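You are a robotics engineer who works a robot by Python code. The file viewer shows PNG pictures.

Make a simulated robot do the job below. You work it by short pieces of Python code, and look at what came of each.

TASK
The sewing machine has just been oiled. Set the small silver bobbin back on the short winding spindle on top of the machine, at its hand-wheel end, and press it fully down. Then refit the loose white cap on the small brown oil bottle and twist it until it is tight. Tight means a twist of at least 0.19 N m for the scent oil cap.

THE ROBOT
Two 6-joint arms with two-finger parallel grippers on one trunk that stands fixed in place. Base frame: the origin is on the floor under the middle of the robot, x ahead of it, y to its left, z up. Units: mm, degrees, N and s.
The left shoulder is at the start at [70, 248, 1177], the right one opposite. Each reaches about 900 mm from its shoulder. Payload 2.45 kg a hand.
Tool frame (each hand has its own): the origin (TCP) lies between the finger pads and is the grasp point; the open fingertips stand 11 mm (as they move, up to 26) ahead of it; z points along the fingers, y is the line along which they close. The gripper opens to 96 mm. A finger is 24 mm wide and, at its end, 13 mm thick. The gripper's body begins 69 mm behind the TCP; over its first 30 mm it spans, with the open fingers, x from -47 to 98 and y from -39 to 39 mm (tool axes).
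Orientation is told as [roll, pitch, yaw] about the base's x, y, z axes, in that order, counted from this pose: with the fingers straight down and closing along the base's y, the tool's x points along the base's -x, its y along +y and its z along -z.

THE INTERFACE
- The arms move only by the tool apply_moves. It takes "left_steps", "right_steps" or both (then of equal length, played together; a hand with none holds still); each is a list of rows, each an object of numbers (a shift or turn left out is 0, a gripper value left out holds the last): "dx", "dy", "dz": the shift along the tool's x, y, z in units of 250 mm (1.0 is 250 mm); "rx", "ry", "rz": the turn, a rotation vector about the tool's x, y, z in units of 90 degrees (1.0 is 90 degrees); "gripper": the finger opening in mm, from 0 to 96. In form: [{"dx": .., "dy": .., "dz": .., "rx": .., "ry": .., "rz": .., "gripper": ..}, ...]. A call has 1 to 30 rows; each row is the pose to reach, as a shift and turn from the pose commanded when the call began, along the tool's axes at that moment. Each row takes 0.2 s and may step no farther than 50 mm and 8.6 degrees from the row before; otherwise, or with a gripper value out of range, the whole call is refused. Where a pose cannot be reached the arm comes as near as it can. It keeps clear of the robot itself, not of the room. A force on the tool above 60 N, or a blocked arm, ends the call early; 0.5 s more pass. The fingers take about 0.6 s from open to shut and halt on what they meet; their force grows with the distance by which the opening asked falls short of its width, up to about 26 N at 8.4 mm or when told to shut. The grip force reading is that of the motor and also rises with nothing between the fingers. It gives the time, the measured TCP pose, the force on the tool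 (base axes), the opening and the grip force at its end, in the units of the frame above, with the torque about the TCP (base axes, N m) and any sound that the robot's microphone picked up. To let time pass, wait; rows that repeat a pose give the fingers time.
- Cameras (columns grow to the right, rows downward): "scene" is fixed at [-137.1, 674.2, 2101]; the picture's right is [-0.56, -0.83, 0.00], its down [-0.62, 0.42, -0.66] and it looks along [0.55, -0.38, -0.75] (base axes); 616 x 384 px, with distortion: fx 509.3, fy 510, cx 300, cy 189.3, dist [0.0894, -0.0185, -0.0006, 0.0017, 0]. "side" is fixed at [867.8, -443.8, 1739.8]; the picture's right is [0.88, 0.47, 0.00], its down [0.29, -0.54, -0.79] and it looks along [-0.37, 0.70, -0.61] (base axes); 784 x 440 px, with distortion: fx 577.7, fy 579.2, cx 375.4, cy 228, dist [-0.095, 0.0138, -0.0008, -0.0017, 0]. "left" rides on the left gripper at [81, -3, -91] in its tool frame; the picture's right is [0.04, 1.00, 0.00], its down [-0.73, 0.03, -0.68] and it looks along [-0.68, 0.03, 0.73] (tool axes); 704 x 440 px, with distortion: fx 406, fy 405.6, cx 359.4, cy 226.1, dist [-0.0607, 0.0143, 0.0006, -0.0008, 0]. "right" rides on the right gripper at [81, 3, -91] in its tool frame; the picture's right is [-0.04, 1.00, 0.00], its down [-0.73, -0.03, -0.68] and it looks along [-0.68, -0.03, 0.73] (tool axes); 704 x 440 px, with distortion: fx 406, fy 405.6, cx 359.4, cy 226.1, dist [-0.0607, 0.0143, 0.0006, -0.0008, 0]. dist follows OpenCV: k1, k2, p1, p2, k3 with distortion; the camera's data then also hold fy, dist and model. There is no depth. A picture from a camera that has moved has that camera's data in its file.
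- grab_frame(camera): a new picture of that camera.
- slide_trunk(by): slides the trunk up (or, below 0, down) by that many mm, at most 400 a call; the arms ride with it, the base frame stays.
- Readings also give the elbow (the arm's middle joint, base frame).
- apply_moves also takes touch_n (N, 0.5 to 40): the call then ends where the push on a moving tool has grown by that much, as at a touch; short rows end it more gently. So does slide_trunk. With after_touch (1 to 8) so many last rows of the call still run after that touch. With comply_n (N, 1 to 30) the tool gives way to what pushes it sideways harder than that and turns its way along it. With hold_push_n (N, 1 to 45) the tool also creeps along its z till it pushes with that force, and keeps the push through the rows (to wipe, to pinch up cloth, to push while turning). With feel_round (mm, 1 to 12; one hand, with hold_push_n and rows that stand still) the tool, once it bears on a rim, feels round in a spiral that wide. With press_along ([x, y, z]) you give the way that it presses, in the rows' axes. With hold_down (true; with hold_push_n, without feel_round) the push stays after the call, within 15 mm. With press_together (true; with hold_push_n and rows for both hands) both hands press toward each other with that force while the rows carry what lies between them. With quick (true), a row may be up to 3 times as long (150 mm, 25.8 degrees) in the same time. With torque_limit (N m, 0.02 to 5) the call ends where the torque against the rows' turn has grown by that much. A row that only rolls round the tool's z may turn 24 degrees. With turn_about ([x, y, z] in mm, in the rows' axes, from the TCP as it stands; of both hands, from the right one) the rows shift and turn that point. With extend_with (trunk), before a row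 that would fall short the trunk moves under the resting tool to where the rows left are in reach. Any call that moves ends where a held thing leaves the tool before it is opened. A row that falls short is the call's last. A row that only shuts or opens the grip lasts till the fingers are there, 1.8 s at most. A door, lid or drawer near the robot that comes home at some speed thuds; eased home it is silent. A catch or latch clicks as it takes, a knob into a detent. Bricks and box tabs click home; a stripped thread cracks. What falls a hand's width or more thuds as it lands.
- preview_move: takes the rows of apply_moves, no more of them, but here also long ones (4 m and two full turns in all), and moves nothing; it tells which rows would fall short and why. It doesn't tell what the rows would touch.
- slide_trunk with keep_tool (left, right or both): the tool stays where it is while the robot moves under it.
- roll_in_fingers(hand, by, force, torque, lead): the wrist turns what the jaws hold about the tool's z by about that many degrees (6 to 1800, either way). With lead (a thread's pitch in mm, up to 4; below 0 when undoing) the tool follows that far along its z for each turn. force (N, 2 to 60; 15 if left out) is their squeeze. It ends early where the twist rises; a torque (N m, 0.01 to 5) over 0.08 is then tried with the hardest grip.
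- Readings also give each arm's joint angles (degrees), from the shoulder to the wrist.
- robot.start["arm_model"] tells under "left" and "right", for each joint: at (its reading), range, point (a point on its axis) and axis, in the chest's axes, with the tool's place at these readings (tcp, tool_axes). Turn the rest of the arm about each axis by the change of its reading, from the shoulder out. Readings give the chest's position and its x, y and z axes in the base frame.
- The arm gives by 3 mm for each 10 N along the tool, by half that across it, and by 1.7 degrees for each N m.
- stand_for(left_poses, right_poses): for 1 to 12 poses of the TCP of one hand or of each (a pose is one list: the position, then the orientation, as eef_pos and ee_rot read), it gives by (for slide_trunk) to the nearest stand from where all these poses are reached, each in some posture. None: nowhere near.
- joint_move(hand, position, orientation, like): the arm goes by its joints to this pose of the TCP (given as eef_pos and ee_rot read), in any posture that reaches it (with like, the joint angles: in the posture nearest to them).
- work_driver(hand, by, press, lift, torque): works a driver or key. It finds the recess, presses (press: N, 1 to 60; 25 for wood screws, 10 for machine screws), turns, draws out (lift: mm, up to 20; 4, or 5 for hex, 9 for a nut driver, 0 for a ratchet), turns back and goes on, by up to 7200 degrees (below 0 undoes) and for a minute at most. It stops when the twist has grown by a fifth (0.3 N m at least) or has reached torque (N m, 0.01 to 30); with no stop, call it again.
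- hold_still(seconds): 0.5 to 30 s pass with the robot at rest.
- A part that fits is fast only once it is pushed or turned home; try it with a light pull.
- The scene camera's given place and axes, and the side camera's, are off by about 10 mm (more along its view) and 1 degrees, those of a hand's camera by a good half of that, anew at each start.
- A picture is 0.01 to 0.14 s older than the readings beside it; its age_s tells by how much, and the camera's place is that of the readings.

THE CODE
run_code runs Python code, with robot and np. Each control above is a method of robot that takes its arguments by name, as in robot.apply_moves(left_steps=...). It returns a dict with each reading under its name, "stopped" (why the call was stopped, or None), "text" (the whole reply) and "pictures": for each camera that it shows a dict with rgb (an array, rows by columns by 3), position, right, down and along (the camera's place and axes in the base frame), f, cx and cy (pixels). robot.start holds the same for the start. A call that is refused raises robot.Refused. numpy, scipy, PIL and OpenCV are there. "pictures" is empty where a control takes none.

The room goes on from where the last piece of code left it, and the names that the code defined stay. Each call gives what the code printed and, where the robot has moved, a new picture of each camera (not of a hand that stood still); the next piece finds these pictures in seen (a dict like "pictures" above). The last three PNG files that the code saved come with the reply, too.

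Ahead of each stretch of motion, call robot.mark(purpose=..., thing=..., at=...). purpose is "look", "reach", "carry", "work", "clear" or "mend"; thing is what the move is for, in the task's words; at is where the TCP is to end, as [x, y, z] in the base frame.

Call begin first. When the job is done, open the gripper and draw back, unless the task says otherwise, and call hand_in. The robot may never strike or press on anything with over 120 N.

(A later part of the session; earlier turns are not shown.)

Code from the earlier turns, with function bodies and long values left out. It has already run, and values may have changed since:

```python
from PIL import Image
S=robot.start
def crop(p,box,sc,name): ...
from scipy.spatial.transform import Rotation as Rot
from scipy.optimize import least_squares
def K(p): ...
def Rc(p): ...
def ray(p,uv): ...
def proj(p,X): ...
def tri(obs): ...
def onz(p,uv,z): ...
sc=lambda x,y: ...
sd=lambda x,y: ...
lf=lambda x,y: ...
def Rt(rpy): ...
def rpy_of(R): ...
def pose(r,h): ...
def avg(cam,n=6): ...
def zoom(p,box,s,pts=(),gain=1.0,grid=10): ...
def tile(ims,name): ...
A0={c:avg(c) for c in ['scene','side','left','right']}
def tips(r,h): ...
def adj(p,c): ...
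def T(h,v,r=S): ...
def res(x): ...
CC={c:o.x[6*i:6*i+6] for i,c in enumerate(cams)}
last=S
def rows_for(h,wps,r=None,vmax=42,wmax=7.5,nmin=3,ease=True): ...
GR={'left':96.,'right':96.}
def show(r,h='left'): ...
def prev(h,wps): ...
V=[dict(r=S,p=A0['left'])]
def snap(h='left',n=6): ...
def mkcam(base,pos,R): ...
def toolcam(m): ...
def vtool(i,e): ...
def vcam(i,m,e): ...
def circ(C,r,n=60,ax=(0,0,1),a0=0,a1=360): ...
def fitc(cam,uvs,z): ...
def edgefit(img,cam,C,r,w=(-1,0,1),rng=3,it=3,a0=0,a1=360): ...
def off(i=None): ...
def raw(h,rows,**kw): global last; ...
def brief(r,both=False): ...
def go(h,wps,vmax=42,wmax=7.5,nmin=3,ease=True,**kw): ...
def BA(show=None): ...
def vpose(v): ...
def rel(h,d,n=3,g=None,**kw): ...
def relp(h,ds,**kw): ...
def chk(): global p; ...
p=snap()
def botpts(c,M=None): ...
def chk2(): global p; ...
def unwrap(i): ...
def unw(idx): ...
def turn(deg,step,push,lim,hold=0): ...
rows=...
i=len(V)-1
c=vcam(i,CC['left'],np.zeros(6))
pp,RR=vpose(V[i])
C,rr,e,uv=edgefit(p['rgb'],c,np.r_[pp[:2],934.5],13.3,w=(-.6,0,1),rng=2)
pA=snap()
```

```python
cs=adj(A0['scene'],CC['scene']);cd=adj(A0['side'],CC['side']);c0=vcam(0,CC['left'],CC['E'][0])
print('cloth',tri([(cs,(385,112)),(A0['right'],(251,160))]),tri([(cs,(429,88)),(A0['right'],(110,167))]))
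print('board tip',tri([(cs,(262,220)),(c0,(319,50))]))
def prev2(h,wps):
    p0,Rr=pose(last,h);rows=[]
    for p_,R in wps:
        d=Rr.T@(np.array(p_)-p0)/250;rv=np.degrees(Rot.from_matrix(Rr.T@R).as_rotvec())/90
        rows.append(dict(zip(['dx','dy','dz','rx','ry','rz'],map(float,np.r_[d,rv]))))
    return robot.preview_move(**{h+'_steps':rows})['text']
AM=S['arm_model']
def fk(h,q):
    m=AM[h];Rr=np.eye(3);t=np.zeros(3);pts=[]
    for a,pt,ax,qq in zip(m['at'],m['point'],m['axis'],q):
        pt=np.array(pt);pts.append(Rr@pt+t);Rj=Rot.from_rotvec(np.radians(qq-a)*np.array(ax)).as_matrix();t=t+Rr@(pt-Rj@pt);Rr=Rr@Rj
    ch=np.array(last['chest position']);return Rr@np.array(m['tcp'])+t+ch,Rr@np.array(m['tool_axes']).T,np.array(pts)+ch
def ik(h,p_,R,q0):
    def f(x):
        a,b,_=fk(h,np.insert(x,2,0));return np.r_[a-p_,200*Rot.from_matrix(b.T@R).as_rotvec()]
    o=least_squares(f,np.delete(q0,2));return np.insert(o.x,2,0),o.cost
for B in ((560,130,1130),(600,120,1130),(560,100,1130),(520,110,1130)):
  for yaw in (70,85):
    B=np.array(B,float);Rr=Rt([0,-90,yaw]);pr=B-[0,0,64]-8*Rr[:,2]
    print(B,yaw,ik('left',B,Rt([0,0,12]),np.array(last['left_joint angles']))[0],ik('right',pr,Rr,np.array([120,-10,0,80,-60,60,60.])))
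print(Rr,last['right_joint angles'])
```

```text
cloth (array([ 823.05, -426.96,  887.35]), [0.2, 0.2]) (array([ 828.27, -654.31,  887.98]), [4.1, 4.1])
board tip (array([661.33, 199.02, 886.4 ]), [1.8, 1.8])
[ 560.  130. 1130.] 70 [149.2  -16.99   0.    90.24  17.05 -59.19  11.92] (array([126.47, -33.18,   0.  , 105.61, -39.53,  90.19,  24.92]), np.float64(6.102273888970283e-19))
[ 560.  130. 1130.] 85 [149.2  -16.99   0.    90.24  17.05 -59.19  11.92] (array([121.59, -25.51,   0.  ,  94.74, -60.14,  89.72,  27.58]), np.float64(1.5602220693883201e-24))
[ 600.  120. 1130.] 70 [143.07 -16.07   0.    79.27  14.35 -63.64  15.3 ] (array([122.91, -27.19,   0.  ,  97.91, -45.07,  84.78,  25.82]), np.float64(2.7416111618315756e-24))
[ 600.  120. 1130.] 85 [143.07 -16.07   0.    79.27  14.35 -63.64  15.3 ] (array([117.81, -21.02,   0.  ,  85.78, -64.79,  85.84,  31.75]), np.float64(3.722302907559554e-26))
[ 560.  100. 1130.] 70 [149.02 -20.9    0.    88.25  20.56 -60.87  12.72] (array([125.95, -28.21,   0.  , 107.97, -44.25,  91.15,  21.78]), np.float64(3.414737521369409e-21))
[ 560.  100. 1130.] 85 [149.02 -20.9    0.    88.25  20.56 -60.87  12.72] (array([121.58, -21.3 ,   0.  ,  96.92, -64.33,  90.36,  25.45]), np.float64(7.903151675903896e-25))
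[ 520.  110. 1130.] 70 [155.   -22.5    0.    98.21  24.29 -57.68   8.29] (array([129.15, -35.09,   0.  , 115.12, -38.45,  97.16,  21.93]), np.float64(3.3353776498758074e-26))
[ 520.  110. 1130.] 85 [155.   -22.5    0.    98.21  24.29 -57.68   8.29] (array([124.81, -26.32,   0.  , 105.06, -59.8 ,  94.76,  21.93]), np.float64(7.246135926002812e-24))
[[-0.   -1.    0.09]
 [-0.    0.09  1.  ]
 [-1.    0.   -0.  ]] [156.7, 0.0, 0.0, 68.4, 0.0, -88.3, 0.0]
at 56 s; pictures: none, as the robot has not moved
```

```python
B=np.array([600,100,1130.]);Rr=Rt([0,-90,88]);pr=B-[0,0,63]-7*Rr[:,2]
pre=pr-65*Rr[:,2]
home_pos=np.array([586.5,548.7,947.8])
wl=[((586,545,1000),Rt([0,0,-8]),None),((572,380,1105),Rt([0,0,8]),None),(B,Rt([0,0,24]),None)]
wr=[((600,-115,1205),Rot.from_rotvec(.5*Rot.from_matrix(Rr@pose(last,'right')[1].T).as_rotvec()).as_matrix()@pose(last,'right')[1],80),(pre,Rr,64)]
rr_,gr=rows_for('right',wr);rl_,gl=rows_for('left',wl,nmin=len(rr_));print(len(rr_),len(rl_))
print(robot.preview_move(left_steps=rl_,right_steps=rr_)['text'])
for h,rows in(('right',rr_),('left',rl_)):
    p0,R=pose(last,h);q=np.array(last[h+'_joint angles'])
    for w in rows[1::2]:
        P_=p0+R@np.array([w['dx'],w['dy'],w['dz']])*250;R_=R@Rot.from_rotvec(np.radians(90*np.array([w['rx'],w['ry'],w['rz']]))).as_matrix()
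        q,_=ik(h,P_,R_,q);print(h,P_.round(),q.round(),fk(h,q)[2][[3,5]].round().tolist())
```

```text
18 18
left hand would fall short: row 17, 18 (row 17: the arm would meet the robot's body; short by 22.0 mm and 1.0 degrees; the last pose is in reach with the trunk moved by -150.0 mm; with extend_with the robot looks for a place from which the rows are in reach)
right [ 569. -236. 1312.] [157.   0.   0.  71.   3. -82.  -4.] [[244.0, -249.0, 1510.0], [557.0, -249.0, 1518.0]]
right [ 581. -206. 1286.] [159.   0.   0.  80.  13. -68. -15.] [[233.0, -249.0, 1516.0], [544.0, -250.0, 1484.0]]
right [ 592. -170. 1255.] [159.   1.   0.  90.  28. -55. -35.] [[232.0, -251.0, 1516.0], [534.0, -252.0, 1435.0]]
right [ 599. -133. 1222.] [156.   1.   0.  97.  50. -48. -63.] [[246.0, -252.0, 1509.0], [529.0, -252.0, 1376.0]]
right [ 600.  -96. 1188.] [151.   0.   0. 103.  74. -50. -94.] [[275.0, -248.0, 1492.0], [529.0, -248.0, 1309.0]]
right [ 600.  -59. 1152.] [ 143.   -2.    0.  104.   90.  -60. -119.] [[318.0, -236.0, 1459.0], [538.0, -237.0, 1236.0]]
right [ 599.  -21. 1115.] [ 132.   -5.    0.  100.   98.  -74. -137.] [[365.0, -215.0, 1407.0], [557.0, -218.0, 1161.0]]
right [ 598.   13. 1082.] [ 122.   -8.    0.   93.  101.  -85. -147.] [[399.0, -194.0, 1350.0], [579.0, -192.0, 1095.0]]
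right [ 597.   28. 1067.] [ 118.  -10.    0.   88.  101.  -89. -150.] [[410.0, -185.0, 1322.0], [590.0, -178.0, 1067.0]]
left [587. 547. 977.] [128.  36.   0.  70. -26. -55. -24.] [[328.0, 469.0, 1340.0], [587.0, 547.0, 1183.0]]
left [ 584.  533. 1026.] [134.  35.   0.  73. -28. -59. -17.] [[311.0, 463.0, 1370.0], [584.0, 533.0, 1233.0]]
left [ 577.  473. 1072.] [141.  29.   0.  81. -26. -59.  -5.] [[297.0, 433.0, 1413.0], [577.0, 473.0, 1278.0]]
left [ 572.  398. 1101.] [145.  21.   0.  87. -20. -58.   5.] [[293.0, 381.0, 1448.0], [572.0, 398.0, 1308.0]]
left [ 573.  332. 1113.] [146.  12.   0.  90. -12. -56.  11.] [[297.0, 326.0, 1467.0], [573.0, 332.0, 1319.0]]
left [ 577.  264. 1121.] [146.   2.   0.  90.  -2. -57.  15.] [[300.0, 263.0, 1474.0], [577.0, 264.0, 1328.0]]
left [ 585.  193. 1127.] [146.  -8.   0.  87.   7. -59.  19.] [[303.0, 199.0, 1468.0], [585.0, 193.0, 1334.0]]
left [ 595.  128. 1130.] [144. -15.   0.  81.  14. -63.  25.] [[305.0, 149.0, 1453.0], [595.0, 128.0, 1336.0]]
left [ 600.  100. 1130.] [143. -18.   0.  78.  16. -65.  28.] [[307.0, 130.0, 1443.0], [600.0, 100.0, 1337.0]]
at 56 s; pictures: scene, side
```

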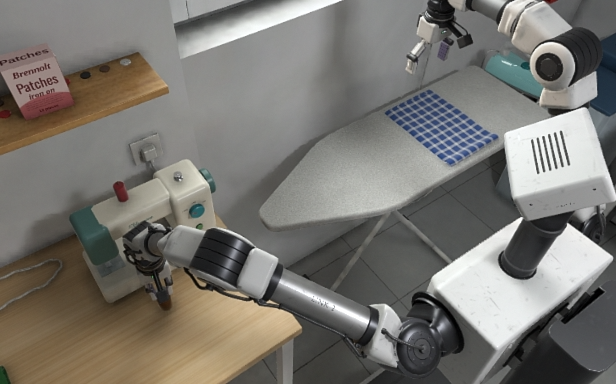

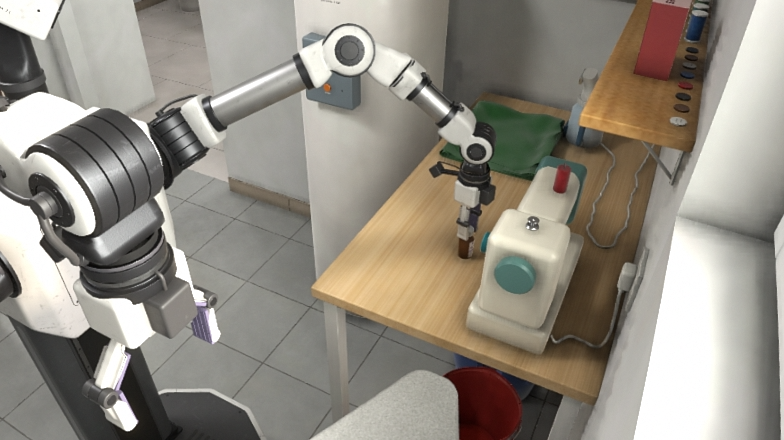

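```python
def plan(B,yaw):
    Rr=Rt([0,-90,yaw]);pr=B-[0,0,63]-7*Rr[:,2];pre=pr-65*Rr[:,2];R_0=pose(last,'right')[1]
    wl=[((586,545,1000),Rt([0,0,-8]),None),((572,370,1105),Rt([0,0,8]),None),(B,Rt([0,0,24]),None)]
    wr=[(pre,Rr,64)]
    a,_=rows_for('right',wr);b,_=rows_for('left',wl,nmin=len(a))
    d=R_0.T@(pr-pose(last,'right')[0])/250;e=dict(a[-1],dx=float(d[0]),dy=float(d[1]),dz=float(d[2]))
    print(B,yaw,len(a),len(b),robot.preview_move(left_steps=b+[b[-1]],right_steps=a+[e])['text'])
    return a,b,Rr,pr
for B in((620,130,1130),(640,130,1130),(640,140,1130)):
    for yaw in (90,98):plan(np.array(B,float),yaw)
```

```text
[ 620.  130. 1130.] 90 18 18 every row is in reach
[ 620.  130. 1130.] 98 18 18 every row is in reach
[ 640.  130. 1130.] 90 18 18 every row is in reach
[ 640.  130. 1130.] 98 18 18 every row is in reach
[ 640.  140. 1130.] 90 18 18 every row is in reach
[ 640.  140. 1130.] 98 18 18 every row is in reach
at 56 s; pictures: scene, side
```

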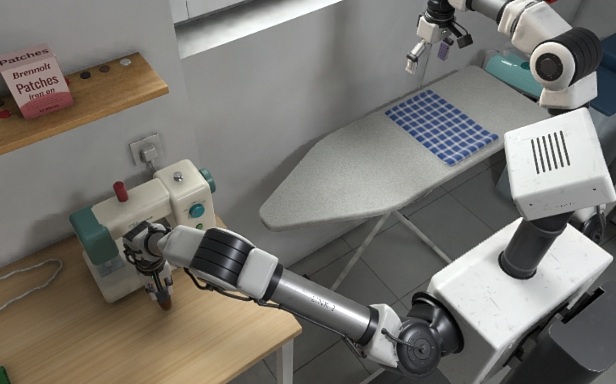

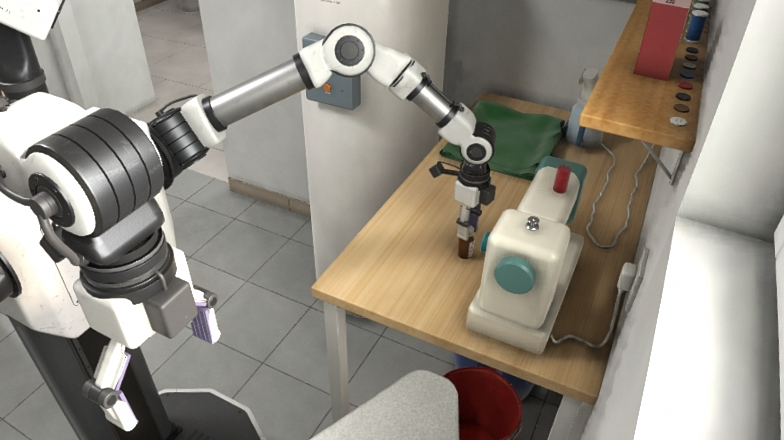

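```python
B=np.array([625,132,1130.]);a,b,Rr,pr=plan(B,90)
robot.mark(purpose='carry',thing='brown oil bottle to the right hand, to be held for tightening',at=B.tolist())
last=robot.apply_moves(left_steps=b,right_steps=a);GR['right']=64;brief(last,True)
p=snap();pR=avg('right');pl,Rl=pose(last,'left')
ax=[pl+Rl@[0,0,z] for z in (13,26,40,63,88)]
zoom(pR,(230,0,490,260),4,proj(pR,ax),gain=1.4).save('a.png')
```

```text
[ 625.  132. 1130.] 90 18 18 every row is in reach
t: 60.8
left_eef_pos: [619.2, 131.4, 1121.1]
left_ee_rot: [0.1, 0.3, 23.2]
left_contact_force: [-1.0, -0.4, -0.6]
left_moment: [0.01, -0.02, -0.01]
left_width: 28.1
left_finger_force: 26.2
left_joint angles: [141.2, -14.2, 0.0, 77.0, 12.2, -63.8, 26.8]
left_elbow: [322.8, 157.0, 1439.0]
right_eef_pos: [625.1, 61.6, 1066.8]
right_ee_rot: [-87.2, -89.7, 177.3]
right_contact_force: [0.3, 0.4, 0.3]
right_moment: [0.0, 0.0, -0.01]
right_width: 64.4
right_finger_force: 0.1
right_joint angles: [115.4, -12.8, 0.0, 79.5, 102.6, -87.7, -144.9]
right_elbow: [414.9, -165.5, 1303.3]
left joints allow a turn about the tool's z of: [200.0, -140.0]
right joints allow a turn about the tool's z of: [310.0, -20.0]
chest position: [6.5, 0.1, 1176.8]
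at 61 s; pictures: scene, right, left, side, a.png
```

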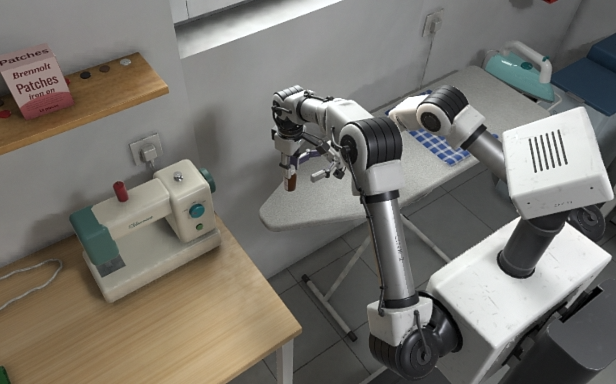

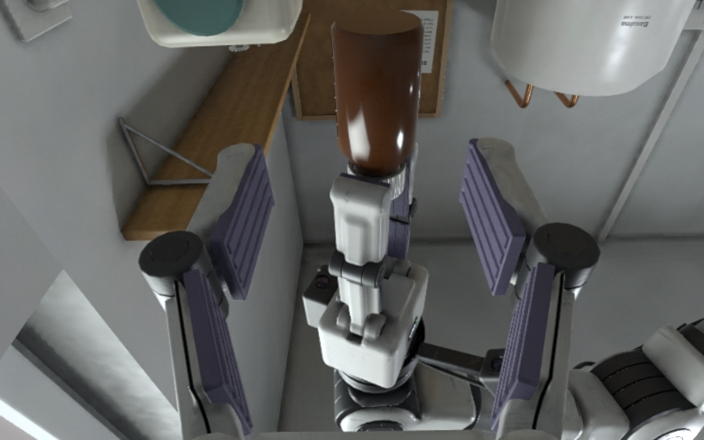

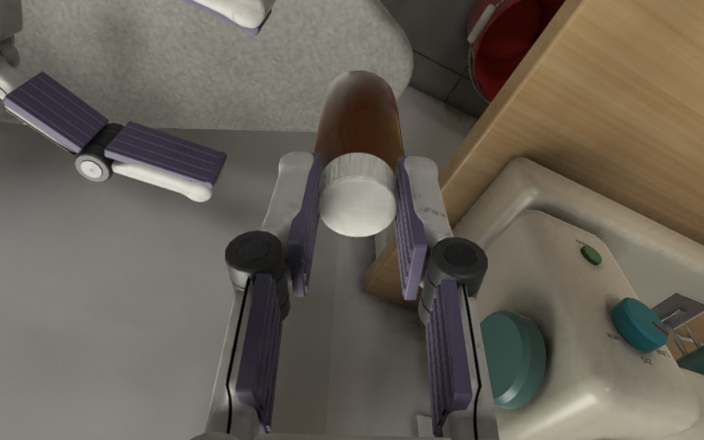

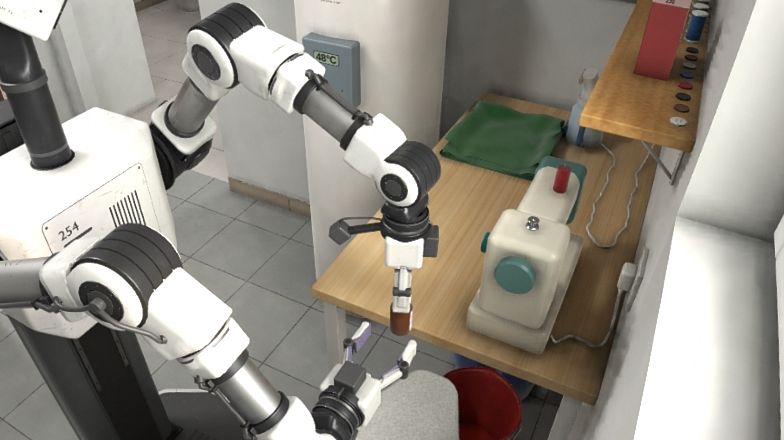

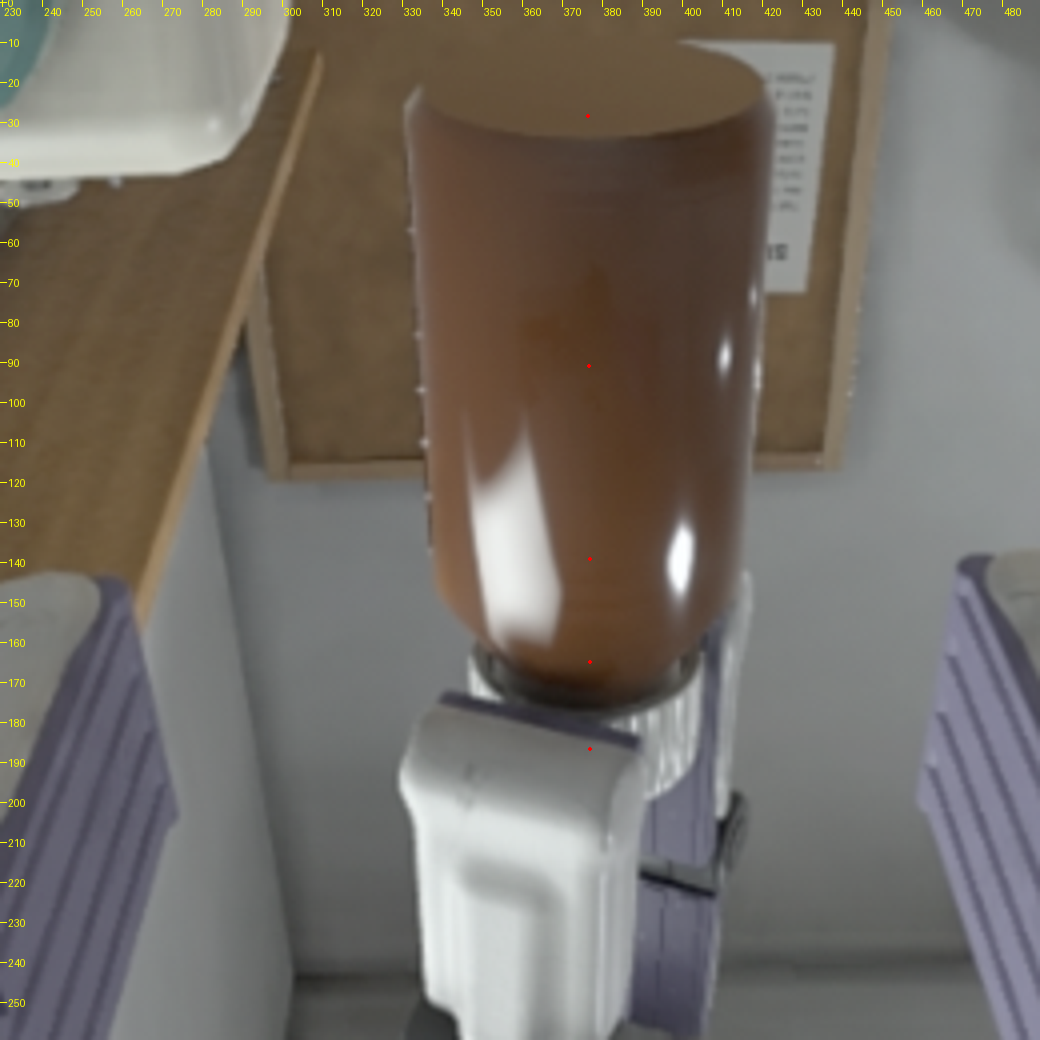

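```python
plm,Rlm=vpose(V[-1]);mid=plm+Rlm@[-.4,0,63];pr=mid-7*Rr[:,2];print(mid,pr)
robot.mark(purpose='reach',thing='brown oil bottle, to hold it',at=pr.tolist())
p0,_=pose(last,'right')
rows,g=rows_for('right',[((pr[0],p0[1]+28,pr[2]),None,60),(pr,None,48)],vmax=18)
last=robot.apply_moves(right_steps=rows);GR['right']=g;brief(last,True)
p=snap();pR=avg('right');pl,Rl=pose(last,'left')
ax=[pl+Rl@[0,0,z] for z in (13,26,40,63,88)]
zoom(pR,(240,70,480,320),4,proj(pR,ax),gain=1.4).save('a.png')
```

```text
[ 619.29  131.77 1058.04] [ 619.29  124.77 1058.04]
t: 63.0
left_eef_pos: [619.4, 131.6, 1120.9]
left_ee_rot: [0.1, 0.3, 23.2]
left_contact_force: [0.2, 0.4, -0.8]
left_moment: [-0.01, -0.03, -0.01]
left_width: 28.1
left_finger_force: 25.7
left_joint angles: [141.2, -14.2, 0.0, 77.0, 12.2, -63.8, 26.8]
left_elbow: [322.8, 157.0, 1439.0]
right_eef_pos: [619.6, 124.6, 1059.4]
right_ee_rot: [42.0, -89.9, 48.3]
right_contact_force: [0.4, 0.7, -0.5]
right_moment: [0.05, -0.01, 0.0]
right_width: 46.8
right_finger_force: 0.0
right_joint angles: [113.9, -20.1, 0.0, 76.1, 109.4, -85.3, -143.2]
right_elbow: [404.4, -119.8, 1292.1]
right joints allow a turn about the tool's z of: [310.0, -30.0]
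chest position: [6.6, 0.3, 1176.8]
at 64 s; pictures: scene, right, side, a.png
```

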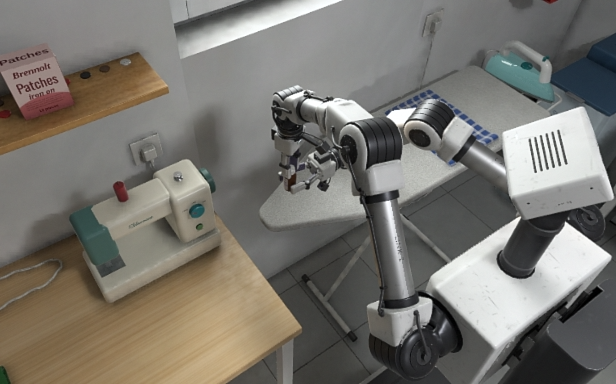

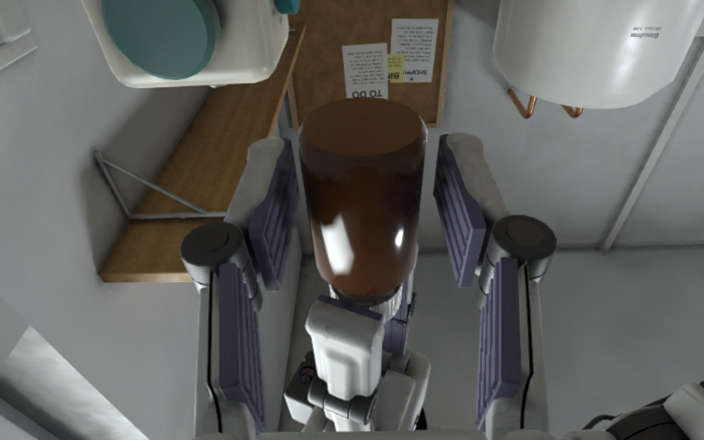

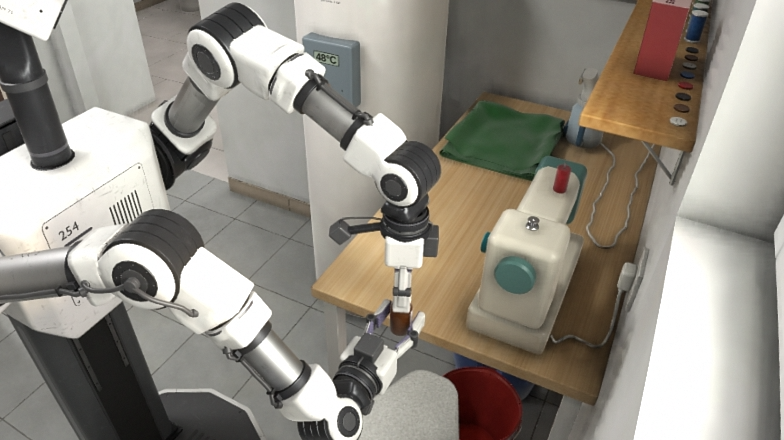

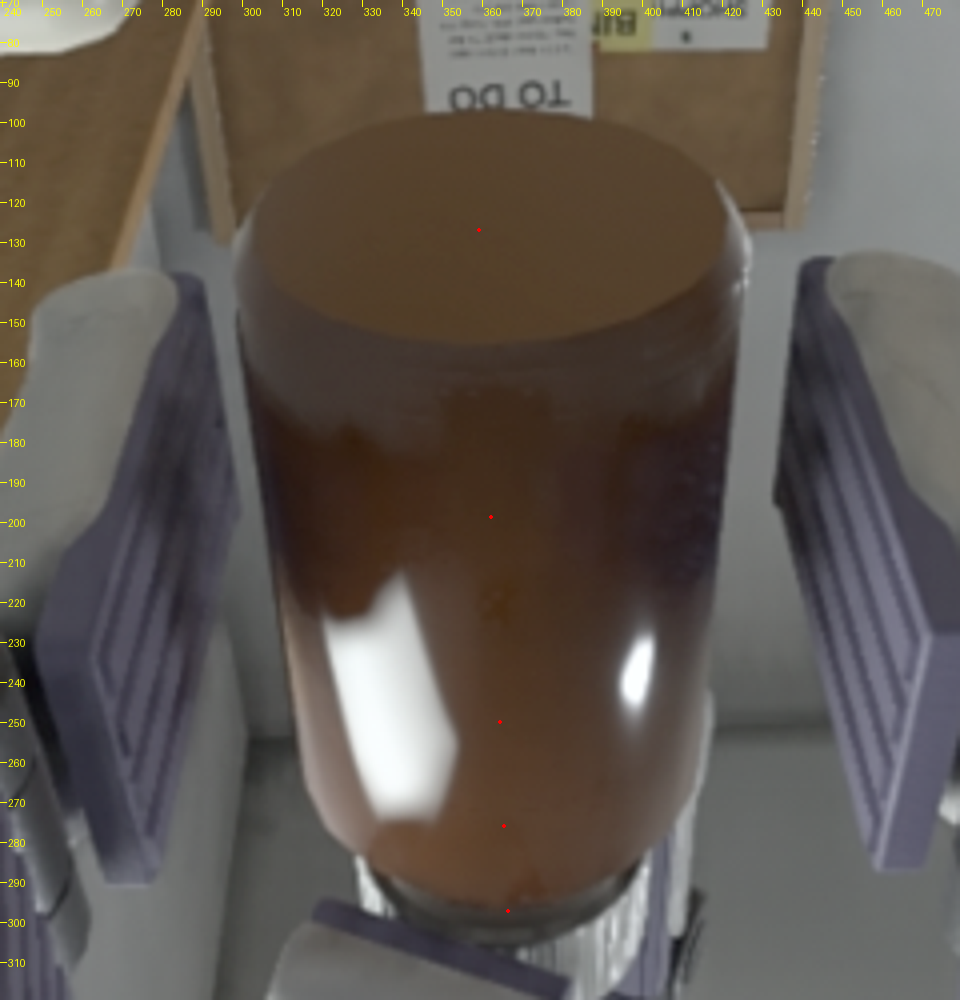

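```python
last=robot.apply_moves(right_steps=[dict(dy=-.7/250,gripper=40),dict(dy=-.7/250,gripper=0)]);GR['right']=0;brief(last,True)
pA=snap();pRA=avg('right')
tile([zoom(pA,(295,60,425,250),4,gain=1.3),zoom(pRA,(270,90,460,330),4,gain=1.4)],'a.png')
```

```text
t: 64.5
left_eef_pos: [619.4, 131.6, 1121.0]
left_ee_rot: [0.2, 0.3, 23.2]
left_contact_force: [-0.2, -0.1, -1.0]
left_moment: [0.03, -0.02, 0.03]
left_width: 28.1
left_finger_force: 25.2
left_joint angles: [141.2, -14.2, 0.0, 77.0, 12.2, -63.9, 26.8]
left_elbow: [322.8, 157.0, 1439.0]
right_eef_pos: [619.3, 123.8, 1058.2]
right_ee_rot: [51.8, -89.8, 38.4]
right_contact_force: [-0.1, -0.8, -0.3]
right_moment: [-0.01, -0.02, 0.0]
right_width: 33.5
right_finger_force: 25.8
right_joint angles: [113.9, -20.1, 0.0, 76.0, 109.3, -85.2, -143.0]
right_elbow: [404.4, -119.8, 1292.1]
right joints allow a turn about the tool's z of: [310.0, -30.0]
chest position: [6.6, 0.3, 1176.8]
at 65 s; pictures: scene, right, side, a.png
```

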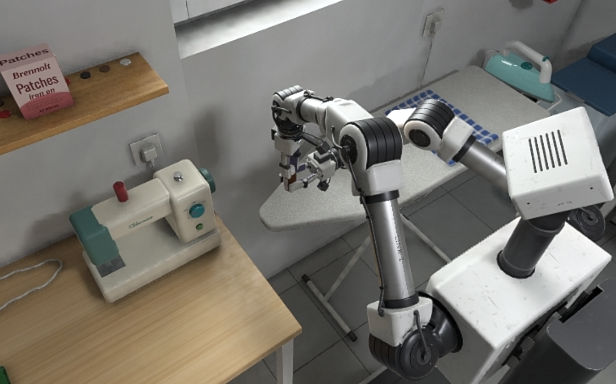

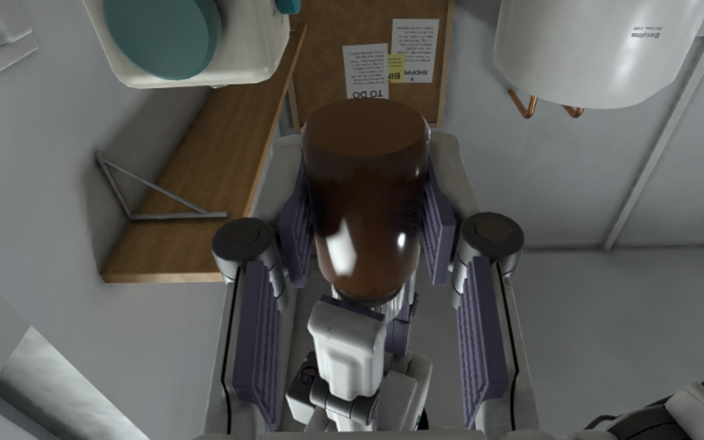

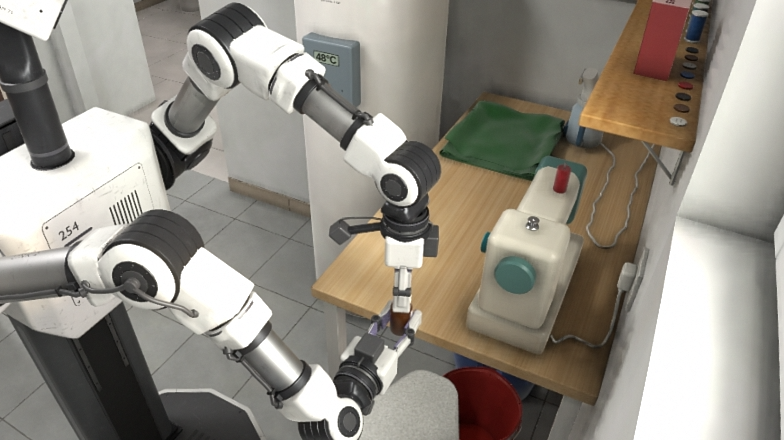

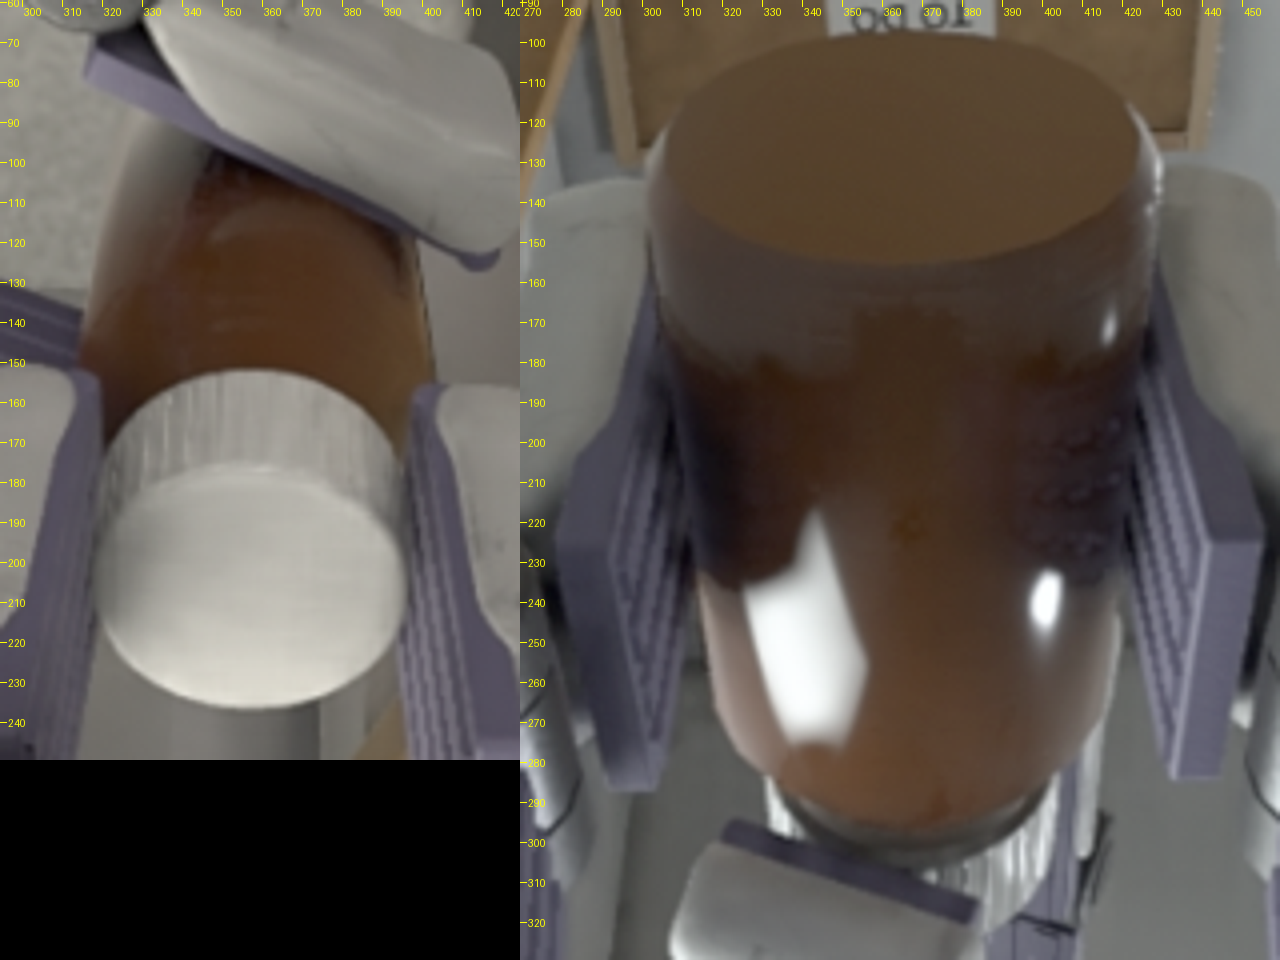

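```python
robot.mark(purpose='work',thing='twist the white cap tight on the oil bottle',at=[619.4,131.6,1121])
last=robot.apply_moves(left_steps=[dict(rz=a/90) for a in np.arange(1.5,12.1,1.5).tolist()],torque_limit=.26);brief(last,True)
pB=snap();pRB=avg('right')
tile([zoom(pB,(295,60,425,250),4,gain=1.3),zoom(pRB,(270,90,460,330),4,gain=1.4)],'a.png')
```

```text
t: 68.8
left_eef_pos: [619.6, 131.6, 1121.0]
left_ee_rot: [0.2, 0.5, 11.9]
left_contact_force: [-0.2, 0.9, -2.7]
left_moment: [0.02, 0.01, 0.25]
left_width: 28.1
left_finger_force: 25.8
left_joint angles: [141.1, -14.2, 0.0, 76.7, 12.2, -64.1, 15.6]
left_elbow: [324.7, 158.1, 1438.9]
right_eef_pos: [619.5, 123.8, 1058.2]
right_ee_rot: [77.9, -89.8, 11.8]
right_contact_force: [-0.1, -0.9, 1.3]
right_moment: [0.03, 0.02, -0.28]
right_width: 33.5
right_finger_force: 25.6
right_joint angles: [114.0, -20.2, 0.0, 76.4, 109.9, -85.1, -143.2]
right_elbow: [404.4, -119.8, 1292.1]
left joints allow a turn about the tool's z of: [180.0, -150.0]
chest position: [6.6, 0.4, 1176.8]
at 69 s; pictures: scene, right, left, side, a.png
```

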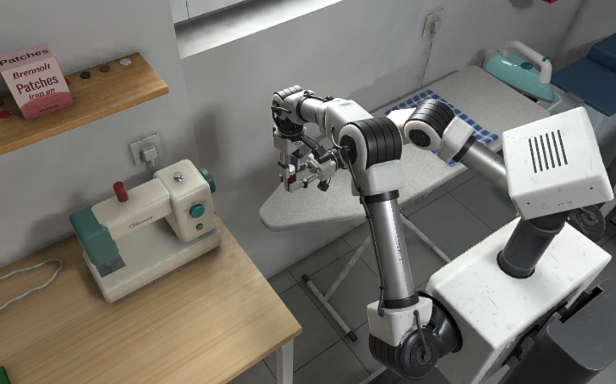

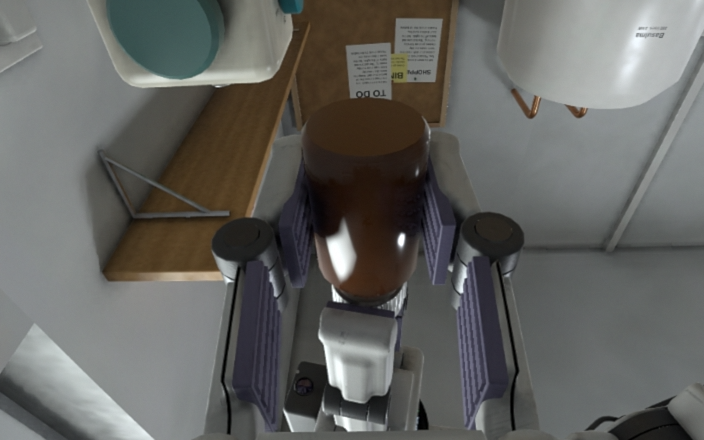

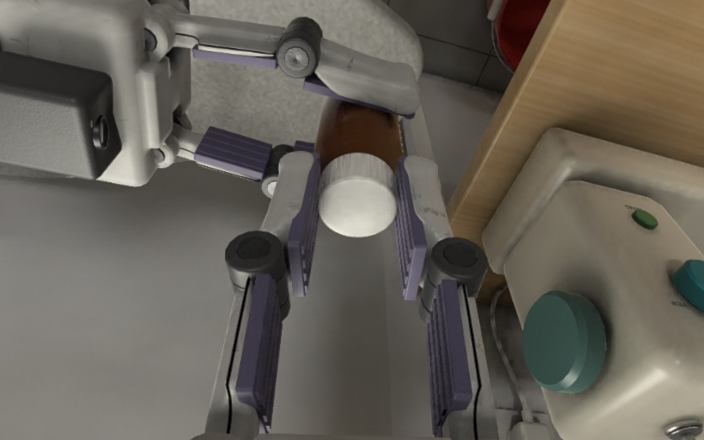

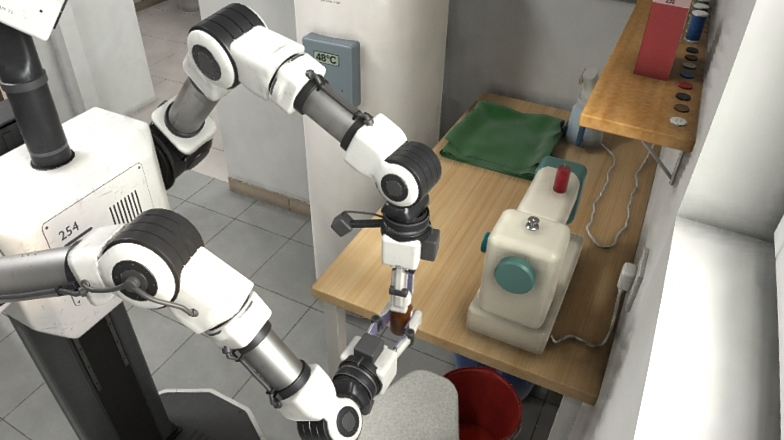

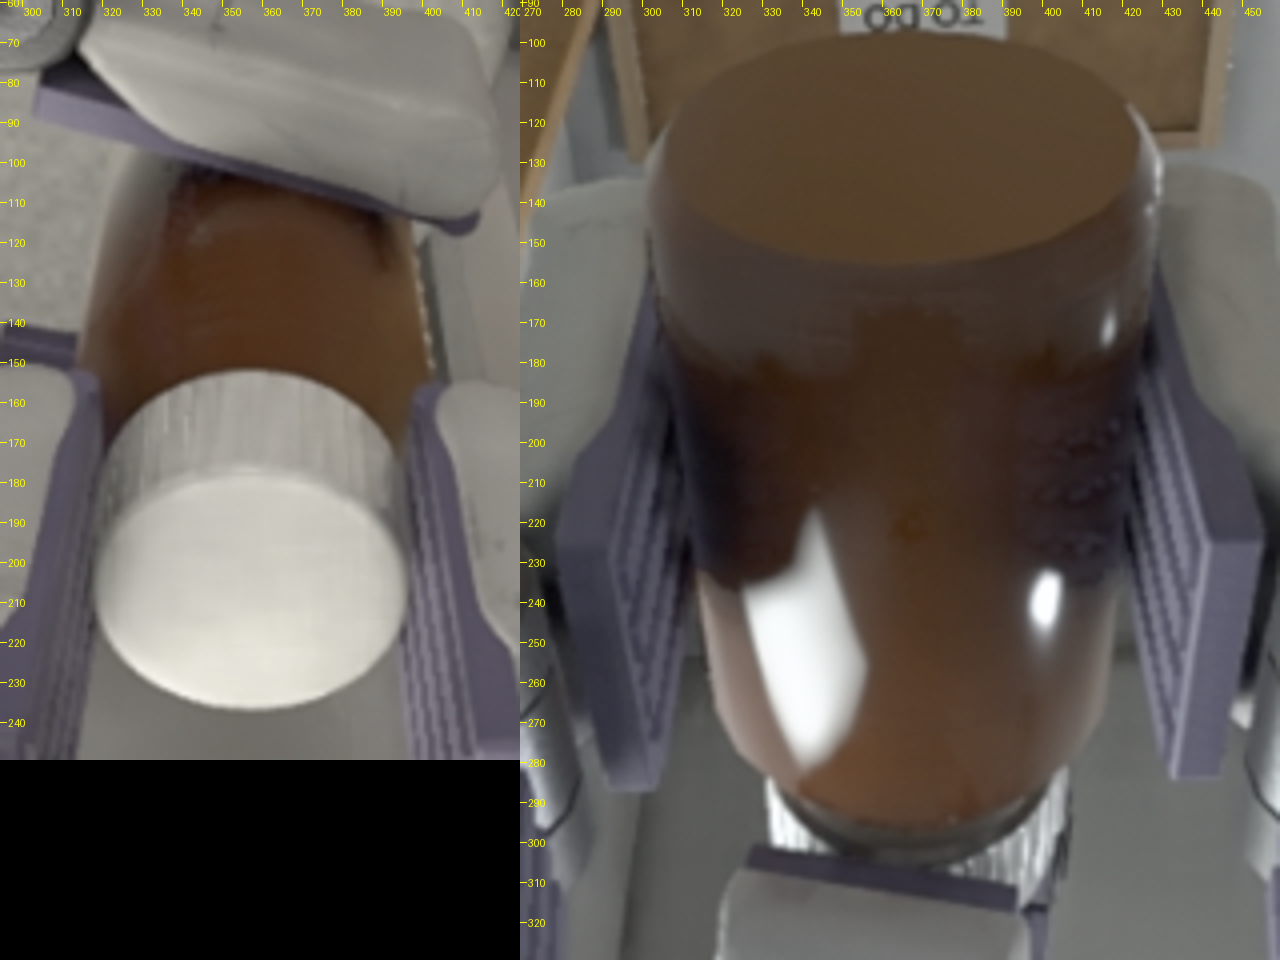

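```python
robot.mark(purpose='clear',thing='brown oil bottle',at=[619,34,1058])
last=robot.apply_moves(right_steps=[dict(gripper=62)]+[dict(dz=-z/250,gripper=g) for z,g in((10,66),(35,74),(68,84),(90,90))]);GR['right']=90;brief(last,True)
assert last['stopped'] is None and 26<last['left_width']<30
robot.mark(purpose='carry',thing='brown oil bottle back to its place',at=[585.3,548.5,947.6])
r=go('left',[((572,370,1100),Rt([0,0,6]),None),((584,541,1005),Rt([0,0,1]),None),((585.3,548.5,957),Rt([0,0,1]),None)])
chk2()
```

```text
t: 70.9
left_eef_pos: [619.3, 131.1, 1122.4]
left_ee_rot: [0.2, 0.3, 11.5]
left_contact_force: [0.7, 0.0, -0.7]
left_moment: [-0.02, -0.03, -0.01]
left_width: 28.1
left_finger_force: 25.8
left_joint angles: [141.1, -14.2, 0.0, 76.7, 12.2, -64.2, 15.2]
left_elbow: [324.7, 158.1, 1438.9]
right_eef_pos: [620.0, 36.7, 1059.6]
right_ee_rot: [-146.4, -90.0, -123.7]
right_contact_force: [0.2, 0.0, -0.4]
right_moment: [-0.04, -0.02, 0.03]
right_width: 89.9
right_finger_force: 0.1
right_joint angles: [115.0, -9.8, 0.0, 81.7, 99.8, -88.5, -147.1]
right_elbow: [417.1, -183.7, 1303.5]
right joints allow a turn about the tool's z of: [310.0, -20.0]
chest position: [6.5, -0.4, 1176.8]
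t: 74.8
left_eef_pos: [587.3, 549.2, 956.8]
left_ee_rot: [0.0, -0.1, 0.8]
left_contact_force: [0.1, -0.2, -1.8]
left_moment: [-0.01, -0.03, -0.01]
left_width: 28.1
left_finger_force: 26.3
left_joint angles: [127.3, 36.6, 0.0, 72.1, -27.1, -52.3, -12.6]
left_elbow: [331.0, 472.8, 1336.0]
left joints allow a turn about the tool's z of: [160.0, -180.0]
chest position: [5.7, 2.1, 1176.7]
30 [588.07 549.01 956.85] [ 0.04 -0.05  0.82] mouth - cap bottom [-3.02 -0.68  4.62]
at 76 s; pictures: scene, right, left, side, b.png
```

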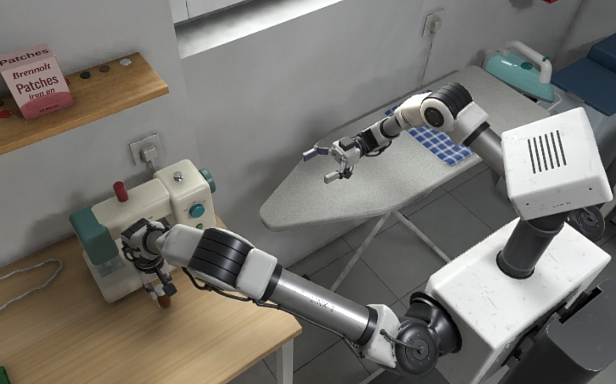

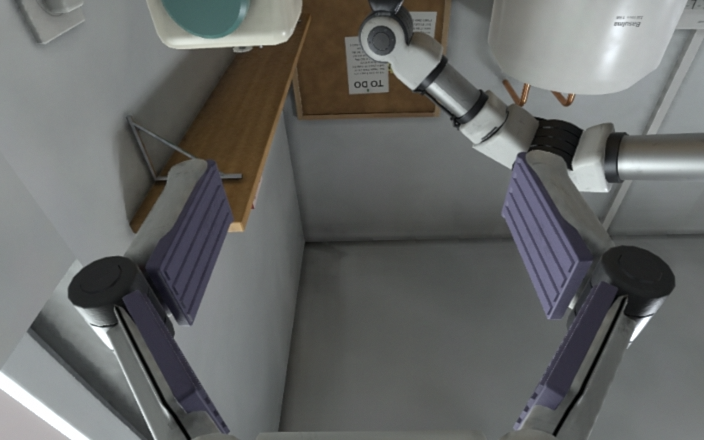

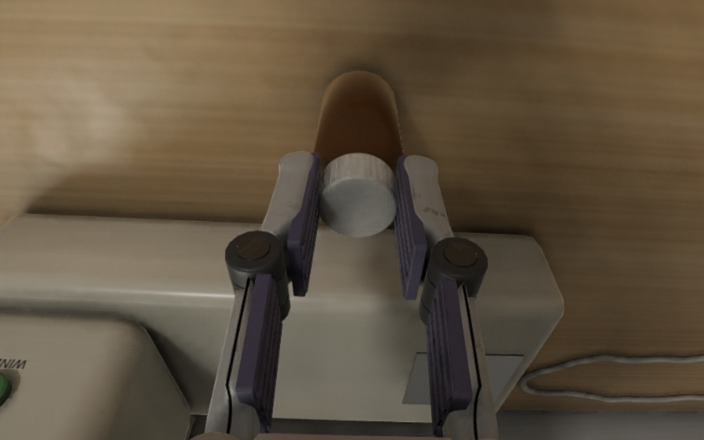

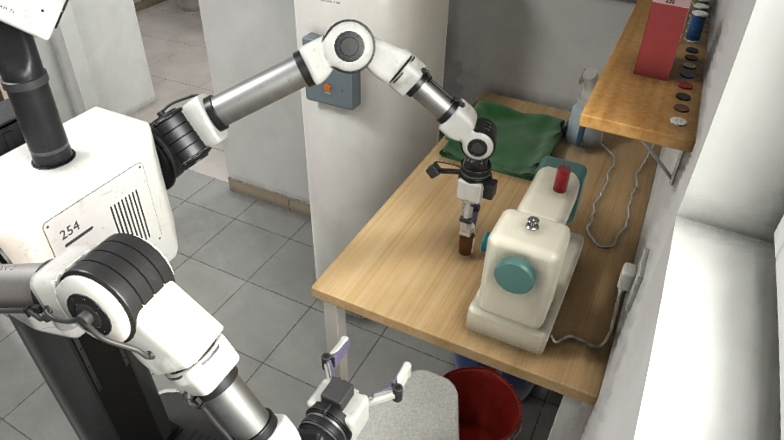

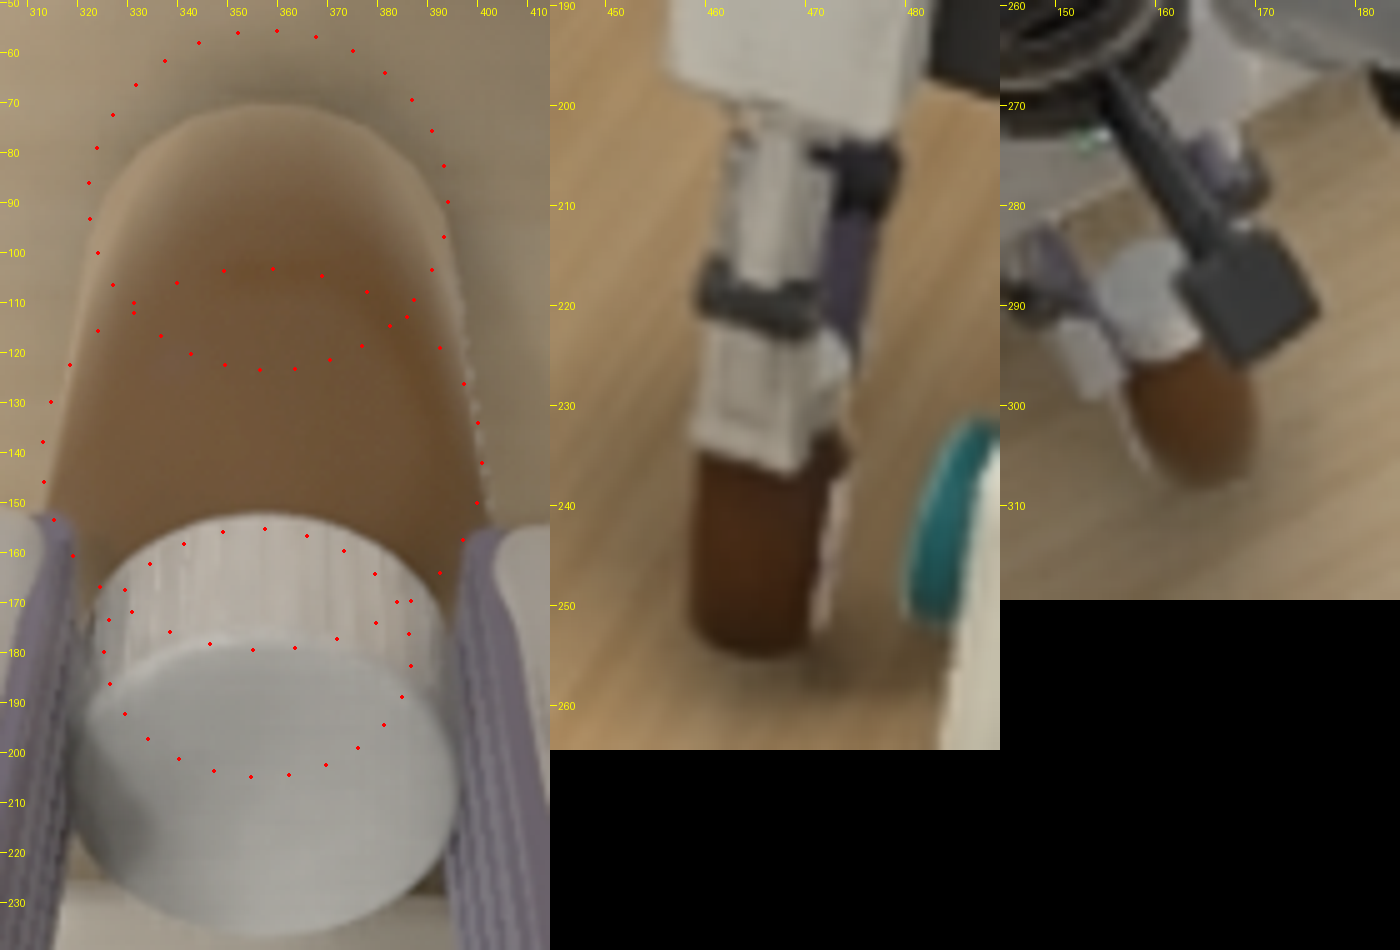

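```python
r=relp('left',[(-1,0,-3),(-2,0,-6),(-2,0,-8),(-2,0,-9.5),(-2,0,-11),(-2,0,-12.5)],touch_n=2.5)
assert r['stopped'] and r['left_eef_pos'][2]<950
robot.mark(purpose='clear',thing='brown oil bottle',at=[520,530,1080])
r=relp('left',[(0,0,0,56),(0,0,10,62),(0,0,35,72),(-12,-3,72,84),(-38,-11,105,92),(-58,-16,125,96),(-66,-19,132,96)])
E={c_:avg(c_) for c_ in ['scene','side','left']}
tile([zoom(A0['side'],(440,160,590,360),4),zoom(E['side'],(440,160,590,360),4)],'a.png')
tile([zoom(A0['scene'],(60,140,260,330),3),zoom(E['scene'],(60,140,260,330),3)],'b.png')
Image.fromarray(E['left']['rgb']).resize((1408,880),Image.BICUBIC).save('c.png')
```

```text
t: 77.7
left_eef_pos: [586.1, 549.0, 948.3]
left_ee_rot: [0.0, -0.1, 0.8]
left_contact_force: [-0.5, 0.2, 1.2]
left_moment: [0.05, 0.0, 0.01]
left_width: 28.1
left_finger_force: 25.9
left_joint angles: [126.4, 36.8, 0.0, 72.2, -27.1, -51.3, -12.7]
left_elbow: [330.1, 473.5, 1327.9]
left joints allow a turn about the tool's z of: [160.0, -180.0]
chest position: [5.6, 2.0, 1176.7]
stopped in row 6 (left hand): the force on the tool changed by as much as was asked; the commanded pose now lies on the row's line, as far along as the tool got
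t: 79.8
left_eef_pos: [521.4, 532.5, 1079.9]
left_ee_rot: [0.2, -0.5, 0.8]
left_contact_force: [-0.2, 0.7, 0.3]
left_moment: [0.01, -0.02, 0.01]
left_width: 95.9
left_finger_force: 0.1
left_joint angles: [152.5, 42.6, 0.0, 88.4, -42.4, -62.9, -0.3]
left_elbow: [225.1, 504.7, 1408.8]
left joints allow a turn about the tool's z of: [170.0, -170.0]
chest position: [4.7, 2.1, 1176.6]
at 80 s; pictures: scene, right, left, side, a.png, b.png, c.png
```

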